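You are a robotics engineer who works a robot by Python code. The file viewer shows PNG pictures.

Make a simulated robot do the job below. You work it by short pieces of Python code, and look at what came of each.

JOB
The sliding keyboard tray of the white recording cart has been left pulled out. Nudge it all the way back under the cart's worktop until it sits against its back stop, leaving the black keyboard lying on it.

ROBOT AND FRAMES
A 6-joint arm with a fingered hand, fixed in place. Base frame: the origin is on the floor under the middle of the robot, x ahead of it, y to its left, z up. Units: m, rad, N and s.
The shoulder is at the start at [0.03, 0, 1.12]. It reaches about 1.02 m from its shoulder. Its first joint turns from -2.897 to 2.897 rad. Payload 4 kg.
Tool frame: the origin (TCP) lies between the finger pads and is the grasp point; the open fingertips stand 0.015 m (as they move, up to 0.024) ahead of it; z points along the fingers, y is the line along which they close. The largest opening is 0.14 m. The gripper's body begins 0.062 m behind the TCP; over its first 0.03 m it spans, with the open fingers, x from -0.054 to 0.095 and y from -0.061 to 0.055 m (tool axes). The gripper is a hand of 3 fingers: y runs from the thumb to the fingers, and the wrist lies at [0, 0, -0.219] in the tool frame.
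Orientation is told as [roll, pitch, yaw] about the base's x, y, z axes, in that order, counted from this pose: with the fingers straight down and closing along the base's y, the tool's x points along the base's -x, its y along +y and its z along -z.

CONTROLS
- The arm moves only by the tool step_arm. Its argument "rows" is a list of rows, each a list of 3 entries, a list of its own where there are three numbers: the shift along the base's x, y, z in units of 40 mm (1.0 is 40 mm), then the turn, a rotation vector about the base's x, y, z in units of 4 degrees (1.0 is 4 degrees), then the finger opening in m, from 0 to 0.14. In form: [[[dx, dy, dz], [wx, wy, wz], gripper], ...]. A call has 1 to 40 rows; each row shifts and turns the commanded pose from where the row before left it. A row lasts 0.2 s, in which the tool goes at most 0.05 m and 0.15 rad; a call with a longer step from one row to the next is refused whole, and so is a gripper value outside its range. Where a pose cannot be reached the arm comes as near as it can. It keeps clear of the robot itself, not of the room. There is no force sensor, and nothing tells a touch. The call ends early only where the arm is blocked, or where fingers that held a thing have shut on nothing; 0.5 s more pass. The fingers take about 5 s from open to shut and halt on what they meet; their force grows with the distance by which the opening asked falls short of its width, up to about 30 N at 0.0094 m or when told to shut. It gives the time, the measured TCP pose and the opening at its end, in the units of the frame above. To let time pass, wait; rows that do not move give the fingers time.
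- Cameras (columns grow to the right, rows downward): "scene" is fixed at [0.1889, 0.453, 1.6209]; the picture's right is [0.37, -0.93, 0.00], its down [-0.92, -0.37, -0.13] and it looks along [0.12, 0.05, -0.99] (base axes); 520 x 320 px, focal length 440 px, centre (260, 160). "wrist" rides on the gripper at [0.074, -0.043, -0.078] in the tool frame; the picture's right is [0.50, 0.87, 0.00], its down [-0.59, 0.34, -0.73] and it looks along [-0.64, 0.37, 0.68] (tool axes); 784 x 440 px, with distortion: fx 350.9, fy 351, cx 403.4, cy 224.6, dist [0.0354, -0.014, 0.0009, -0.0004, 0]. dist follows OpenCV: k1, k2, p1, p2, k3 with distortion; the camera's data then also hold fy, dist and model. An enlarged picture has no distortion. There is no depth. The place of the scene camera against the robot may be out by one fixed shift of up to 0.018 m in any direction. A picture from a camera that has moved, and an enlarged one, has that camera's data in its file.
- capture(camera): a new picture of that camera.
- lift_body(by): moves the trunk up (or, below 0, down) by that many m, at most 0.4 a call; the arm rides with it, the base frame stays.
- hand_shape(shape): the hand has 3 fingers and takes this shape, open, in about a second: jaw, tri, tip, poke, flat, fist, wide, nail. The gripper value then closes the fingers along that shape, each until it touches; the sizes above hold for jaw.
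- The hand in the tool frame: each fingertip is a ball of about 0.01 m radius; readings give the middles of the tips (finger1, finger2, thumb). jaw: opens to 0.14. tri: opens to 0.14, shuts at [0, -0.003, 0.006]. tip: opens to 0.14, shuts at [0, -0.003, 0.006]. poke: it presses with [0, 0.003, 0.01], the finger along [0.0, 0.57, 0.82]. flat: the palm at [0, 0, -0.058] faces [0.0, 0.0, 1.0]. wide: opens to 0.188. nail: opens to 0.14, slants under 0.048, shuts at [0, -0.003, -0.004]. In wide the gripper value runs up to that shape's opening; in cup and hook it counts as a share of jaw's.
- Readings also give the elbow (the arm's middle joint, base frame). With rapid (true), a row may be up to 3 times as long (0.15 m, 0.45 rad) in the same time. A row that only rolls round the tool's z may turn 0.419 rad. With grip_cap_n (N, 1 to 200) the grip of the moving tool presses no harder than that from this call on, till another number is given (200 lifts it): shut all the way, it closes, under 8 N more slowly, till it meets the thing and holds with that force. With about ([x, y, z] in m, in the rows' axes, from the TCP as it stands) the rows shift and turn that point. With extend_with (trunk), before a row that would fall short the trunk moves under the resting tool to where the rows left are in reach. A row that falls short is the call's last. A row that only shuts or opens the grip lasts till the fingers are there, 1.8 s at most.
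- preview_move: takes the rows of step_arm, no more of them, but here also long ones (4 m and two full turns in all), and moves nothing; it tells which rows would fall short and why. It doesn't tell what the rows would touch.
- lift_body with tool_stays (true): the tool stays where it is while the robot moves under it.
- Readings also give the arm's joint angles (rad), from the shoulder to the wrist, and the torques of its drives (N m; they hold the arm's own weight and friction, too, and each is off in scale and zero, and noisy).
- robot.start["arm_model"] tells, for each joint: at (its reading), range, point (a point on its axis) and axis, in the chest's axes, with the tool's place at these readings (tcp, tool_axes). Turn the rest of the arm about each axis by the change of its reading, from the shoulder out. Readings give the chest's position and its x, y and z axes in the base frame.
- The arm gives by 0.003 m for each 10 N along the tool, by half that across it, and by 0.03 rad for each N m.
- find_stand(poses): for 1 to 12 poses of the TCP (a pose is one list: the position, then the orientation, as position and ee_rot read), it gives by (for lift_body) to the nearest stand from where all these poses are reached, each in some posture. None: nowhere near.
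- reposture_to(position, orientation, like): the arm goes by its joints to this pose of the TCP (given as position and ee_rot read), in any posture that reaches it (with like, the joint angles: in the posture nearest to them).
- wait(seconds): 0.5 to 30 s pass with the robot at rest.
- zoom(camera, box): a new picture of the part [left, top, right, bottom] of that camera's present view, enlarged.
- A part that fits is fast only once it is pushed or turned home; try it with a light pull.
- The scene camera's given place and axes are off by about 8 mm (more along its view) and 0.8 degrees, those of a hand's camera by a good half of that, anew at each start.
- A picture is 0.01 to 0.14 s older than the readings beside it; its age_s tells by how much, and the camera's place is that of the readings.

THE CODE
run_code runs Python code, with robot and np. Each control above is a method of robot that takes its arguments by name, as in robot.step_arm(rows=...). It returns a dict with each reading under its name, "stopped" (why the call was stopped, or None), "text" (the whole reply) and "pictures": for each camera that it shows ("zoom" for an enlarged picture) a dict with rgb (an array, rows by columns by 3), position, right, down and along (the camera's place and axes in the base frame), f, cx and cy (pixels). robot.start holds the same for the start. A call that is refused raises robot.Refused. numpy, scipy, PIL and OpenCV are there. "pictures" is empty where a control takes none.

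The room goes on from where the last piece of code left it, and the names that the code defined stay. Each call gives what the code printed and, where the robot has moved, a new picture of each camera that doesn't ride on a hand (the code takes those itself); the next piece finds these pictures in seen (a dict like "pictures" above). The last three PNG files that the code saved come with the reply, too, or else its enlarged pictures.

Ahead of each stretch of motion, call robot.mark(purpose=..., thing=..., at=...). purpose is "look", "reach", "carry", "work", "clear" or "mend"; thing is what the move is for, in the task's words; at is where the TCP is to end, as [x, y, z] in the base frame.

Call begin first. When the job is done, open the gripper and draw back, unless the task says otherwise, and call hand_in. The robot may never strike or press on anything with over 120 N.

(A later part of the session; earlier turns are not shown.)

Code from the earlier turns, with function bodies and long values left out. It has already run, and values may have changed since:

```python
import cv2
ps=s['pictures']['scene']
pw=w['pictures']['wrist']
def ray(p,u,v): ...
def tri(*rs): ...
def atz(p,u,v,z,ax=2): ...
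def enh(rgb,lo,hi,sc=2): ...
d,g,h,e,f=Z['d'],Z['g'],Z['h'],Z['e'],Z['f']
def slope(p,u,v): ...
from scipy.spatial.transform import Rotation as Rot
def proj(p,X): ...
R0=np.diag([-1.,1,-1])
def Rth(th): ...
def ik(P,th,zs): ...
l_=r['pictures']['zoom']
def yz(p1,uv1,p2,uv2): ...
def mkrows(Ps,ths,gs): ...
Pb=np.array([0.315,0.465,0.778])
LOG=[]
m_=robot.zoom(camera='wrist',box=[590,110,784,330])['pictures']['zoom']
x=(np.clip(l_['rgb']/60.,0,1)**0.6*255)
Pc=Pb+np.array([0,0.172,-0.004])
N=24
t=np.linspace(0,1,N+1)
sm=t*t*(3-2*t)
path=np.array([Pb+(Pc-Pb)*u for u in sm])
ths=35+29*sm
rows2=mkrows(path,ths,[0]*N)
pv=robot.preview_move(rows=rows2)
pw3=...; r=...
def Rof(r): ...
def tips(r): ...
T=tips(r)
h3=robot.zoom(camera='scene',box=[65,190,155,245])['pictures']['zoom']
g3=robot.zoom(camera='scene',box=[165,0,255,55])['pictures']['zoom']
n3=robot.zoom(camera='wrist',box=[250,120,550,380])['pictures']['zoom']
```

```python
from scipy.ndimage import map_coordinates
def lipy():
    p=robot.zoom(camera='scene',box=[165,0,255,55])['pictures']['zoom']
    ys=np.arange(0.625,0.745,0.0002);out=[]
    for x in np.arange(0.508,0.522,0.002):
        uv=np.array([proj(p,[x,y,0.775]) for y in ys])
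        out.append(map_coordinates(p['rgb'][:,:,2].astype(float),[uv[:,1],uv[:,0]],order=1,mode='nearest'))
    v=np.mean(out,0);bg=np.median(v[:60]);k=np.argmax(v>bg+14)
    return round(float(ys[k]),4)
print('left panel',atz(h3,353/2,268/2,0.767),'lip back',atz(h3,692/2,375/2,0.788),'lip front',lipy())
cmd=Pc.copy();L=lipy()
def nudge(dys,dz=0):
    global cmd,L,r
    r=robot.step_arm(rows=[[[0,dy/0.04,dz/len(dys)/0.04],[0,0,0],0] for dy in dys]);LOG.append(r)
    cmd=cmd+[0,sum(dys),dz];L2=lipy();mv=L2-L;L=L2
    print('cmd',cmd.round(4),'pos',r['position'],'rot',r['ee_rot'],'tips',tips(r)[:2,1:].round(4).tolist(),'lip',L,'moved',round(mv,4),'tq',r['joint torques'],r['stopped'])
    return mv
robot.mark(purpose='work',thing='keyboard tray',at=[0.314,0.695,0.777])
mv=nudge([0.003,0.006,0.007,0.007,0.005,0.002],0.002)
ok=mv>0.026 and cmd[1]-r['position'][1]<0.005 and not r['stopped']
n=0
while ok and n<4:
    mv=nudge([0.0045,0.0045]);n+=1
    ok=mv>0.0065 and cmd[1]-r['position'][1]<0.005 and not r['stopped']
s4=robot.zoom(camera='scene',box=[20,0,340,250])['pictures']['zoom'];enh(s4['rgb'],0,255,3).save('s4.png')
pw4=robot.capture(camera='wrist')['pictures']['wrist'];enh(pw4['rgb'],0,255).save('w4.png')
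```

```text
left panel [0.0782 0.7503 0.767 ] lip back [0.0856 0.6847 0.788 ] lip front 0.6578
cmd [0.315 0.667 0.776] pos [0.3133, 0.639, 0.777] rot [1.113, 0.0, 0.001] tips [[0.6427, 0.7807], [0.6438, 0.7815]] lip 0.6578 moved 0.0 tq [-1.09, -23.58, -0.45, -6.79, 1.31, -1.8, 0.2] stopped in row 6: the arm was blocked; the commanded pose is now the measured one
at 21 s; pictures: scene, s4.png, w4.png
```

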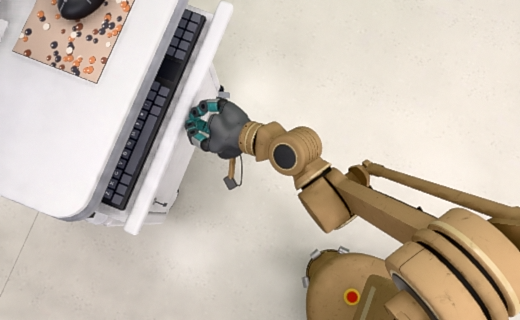

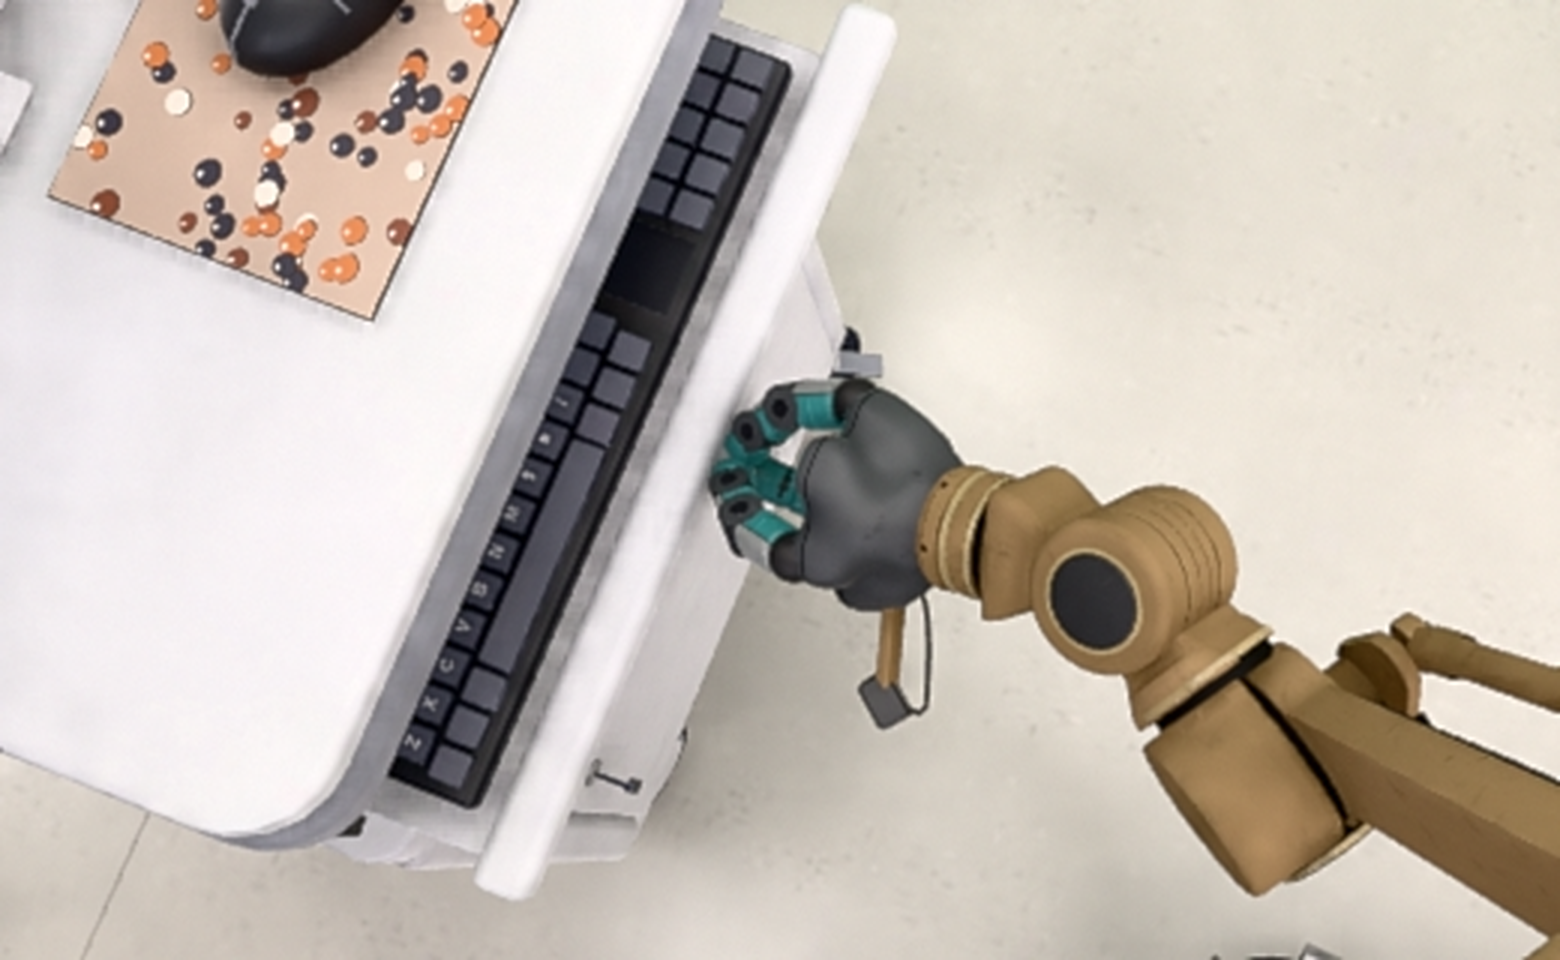

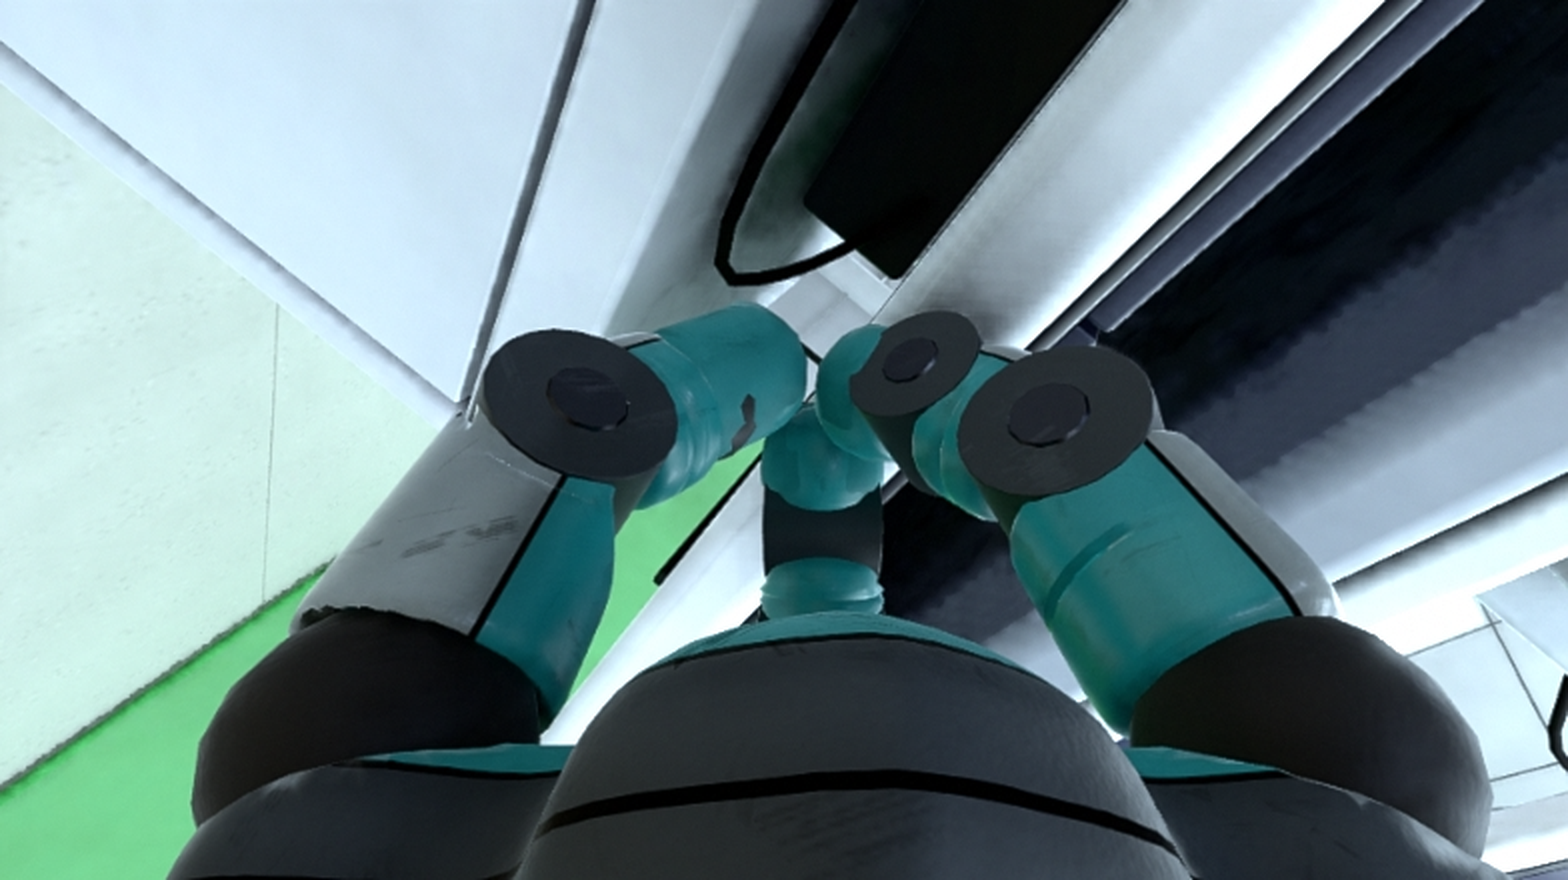

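```python
Pd=np.array(r['position']);Pe=np.array([0.315,0.50,0.89]);C=np.array([0.314,0.53,0.78])
N=27;t=np.linspace(0,1,N+1);sm=1-(1-t)**2.0;sm=0.5*sm+0.5*t*t*(3-2*t)
path=np.array([(1-u)**2*Pd+2*u*(1-u)*C+u*u*Pe for u in sm]);ths=63.8-24*sm
gs=[0 if Pd[1]-path[i+1][1]<0.015 else 0.14 for i in range(N)]
rows3=mkrows(path,ths,gs)
pv=robot.preview_move(rows=rows3);print(pv['text'],gs[:5])
if 'every row is in reach' in pv['text']:
    robot.mark(purpose='clear',thing='keyboard tray',at=list(map(float,Pe)))
    r=robot.step_arm(rows=rows3);print(r['text']);LOG.append(r)
    print('lip',lipy())
    pw5=robot.capture(camera='wrist')['pictures']['wrist'];enh((pw5['rgb']/255.)**0.6*255,0,255).save('w5.png')
    uv=proj(pw5,[0.38,0.98,0.785]);print(uv)
    o5=robot.zoom(camera='wrist',box=[int(uv[0]-110),int(max(0,uv[1]-75)),int(uv[0]+110),int(uv[1]+75)])['pictures']['zoom'];enh((o5['rgb']/255.)**0.45*255,0,255).save('o5.png')
```

```text
every row is in reach
fingertips at the last pose, as now bent (base frame): [[0.308, 0.506, 0.892], [0.327, 0.506, 0.892], [0.317, 0.491, 0.876]] [0, 0.14, 0.14, 0.14, 0.14]
time_s: 26.5
position: [0.317, 0.5004, 0.8898]
ee_rot: [0.693, 0.005, 0.002]
width: 0.1394
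shape: jaw
fingertips: [[0.0687, 0.0405, 0.0053], [-0.0696, 0.0403, 0.0052], [0.0, -0.0818, 0.0059]]
joint angles: [-0.897, 0.503, 0.0, 2.553, 0.482, 1.051, -0.803]
joint torques: [0.4, -19.51, -0.47, -6.15, 0.66, -0.74, 0.2]
elbow: [0.1409, 0.1361, 1.3383]
joints allow a turn about the tool's z of: [3.665, -2.094]
trunk travel left (down, up): [-0.019, 0.571]
chest position: [-0.0005, 0.0002, 1.0197]
chest axes: [[1.0, 0.0, -0.0002], [0.0, 1.0, -0.0002], [0.0002, 0.0002, 1.0]]
lip 0.6576
[555.63690085 130.51994116]
at 26 s; pictures: scene, w5.png, o5.png
```

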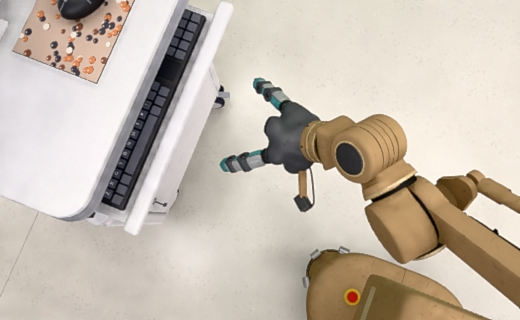

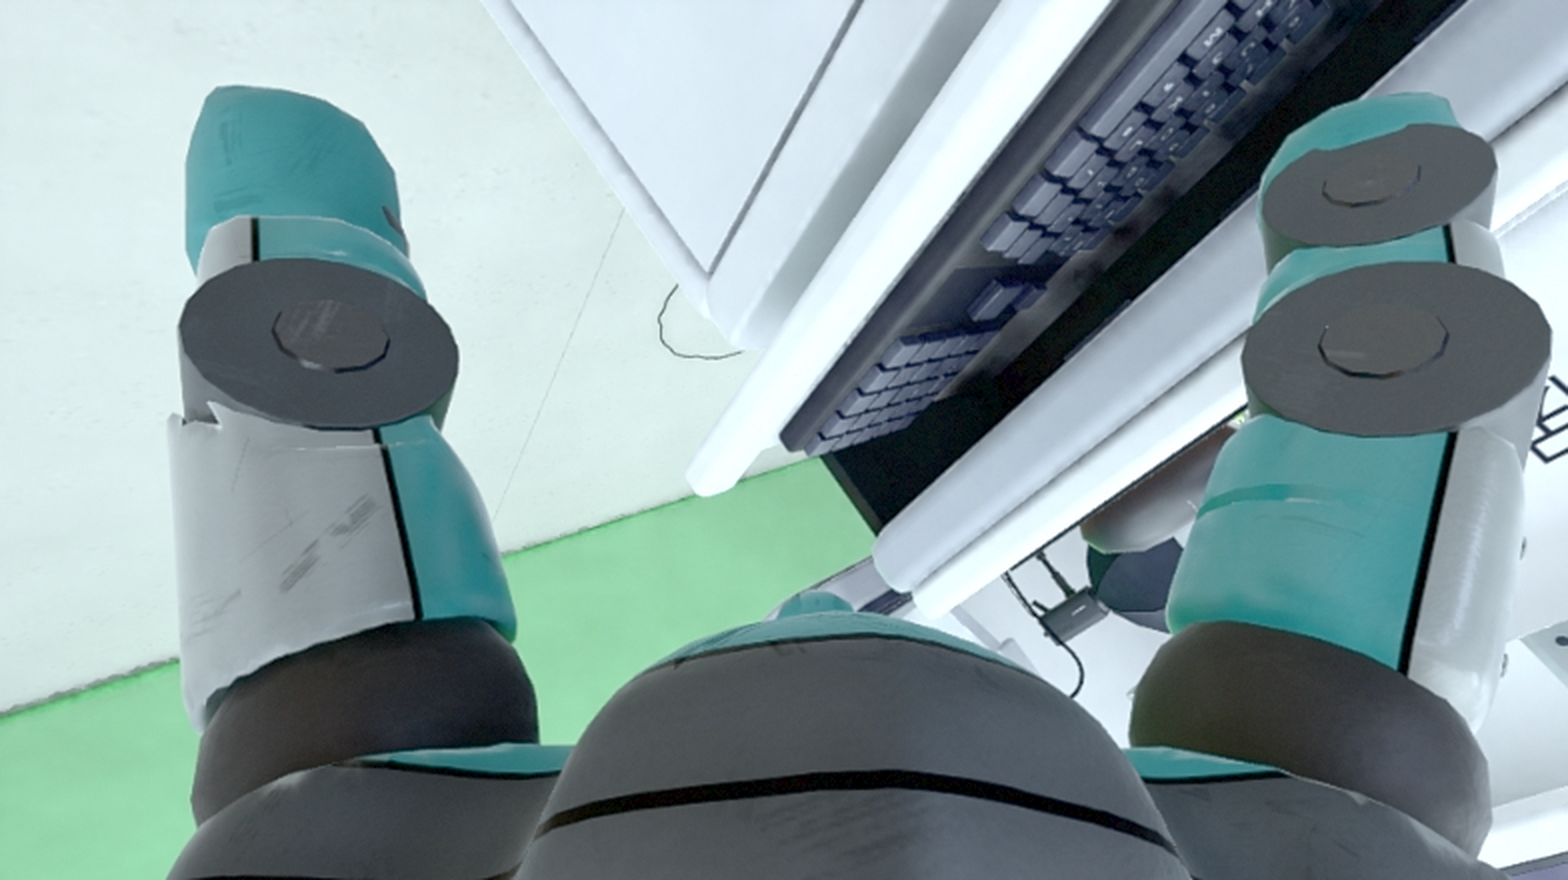

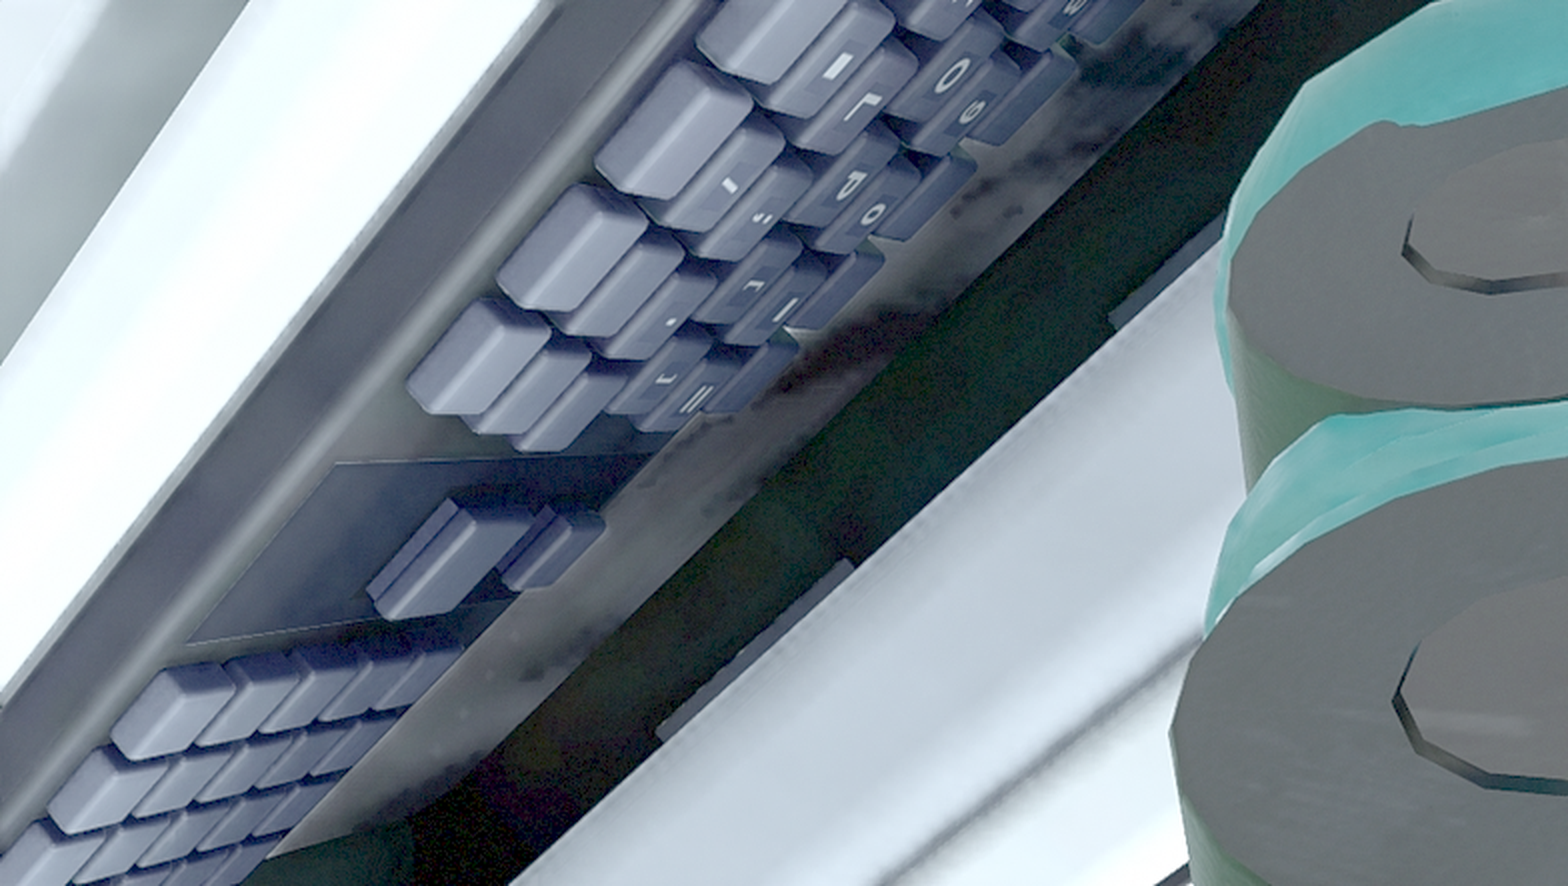

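```python
for uo,um in [((850,558),(918,460)),((657,735),(760,558)),((1108,315),(1143,318))]:
    print('wall',tri(ray(o5,uo[0]/2,uo[1]/2),ray(m_,um[0]/2,um[1]/2)))
print('tray rear',atz(o5,1100/2,160/2,0.786),atz(o5,560/2,688/2,0.786))
pe=robot.capture(camera='scene')['pictures']['scene']
A=cv2.cvtColor(ps['rgb'],cv2.COLOR_RGB2GRAY)[0:100,0:140].astype(np.float32);B=cv2.cvtColor(pe['rgb'],cv2.COLOR_RGB2GRAY)[0:100,0:140].astype(np.float32)
print('cart shift px',cv2.phaseCorrelate(A,B))
print('Z key before/after',atz(h,258/2,15/2,0.812),atz(h3,491/2,40/2,0.812))
```

```text
wall (array([0.3992, 1.0126, 0.8096]), [0.002, 0.002])
wall (array([0.4697, 1.0159, 0.809 ]), [0.001, 0.001])
wall (array([0.3175, 1.0066, 0.8097]), [0.0012, 0.0012])
tray rear [0.2928 0.9868 0.786 ] [0.4692 0.9864 0.786 ]
cart shift px ((0.02762168249688557, 2.05777741442148e-05), 0.9908919921186236)
Z key before/after [0.1259 0.5659 0.812 ] [0.1249 0.7293 0.812 ]
at 26 s; pictures: none, as the robot has not moved
```

Request:
hand_in()

```text
Handed in.
```

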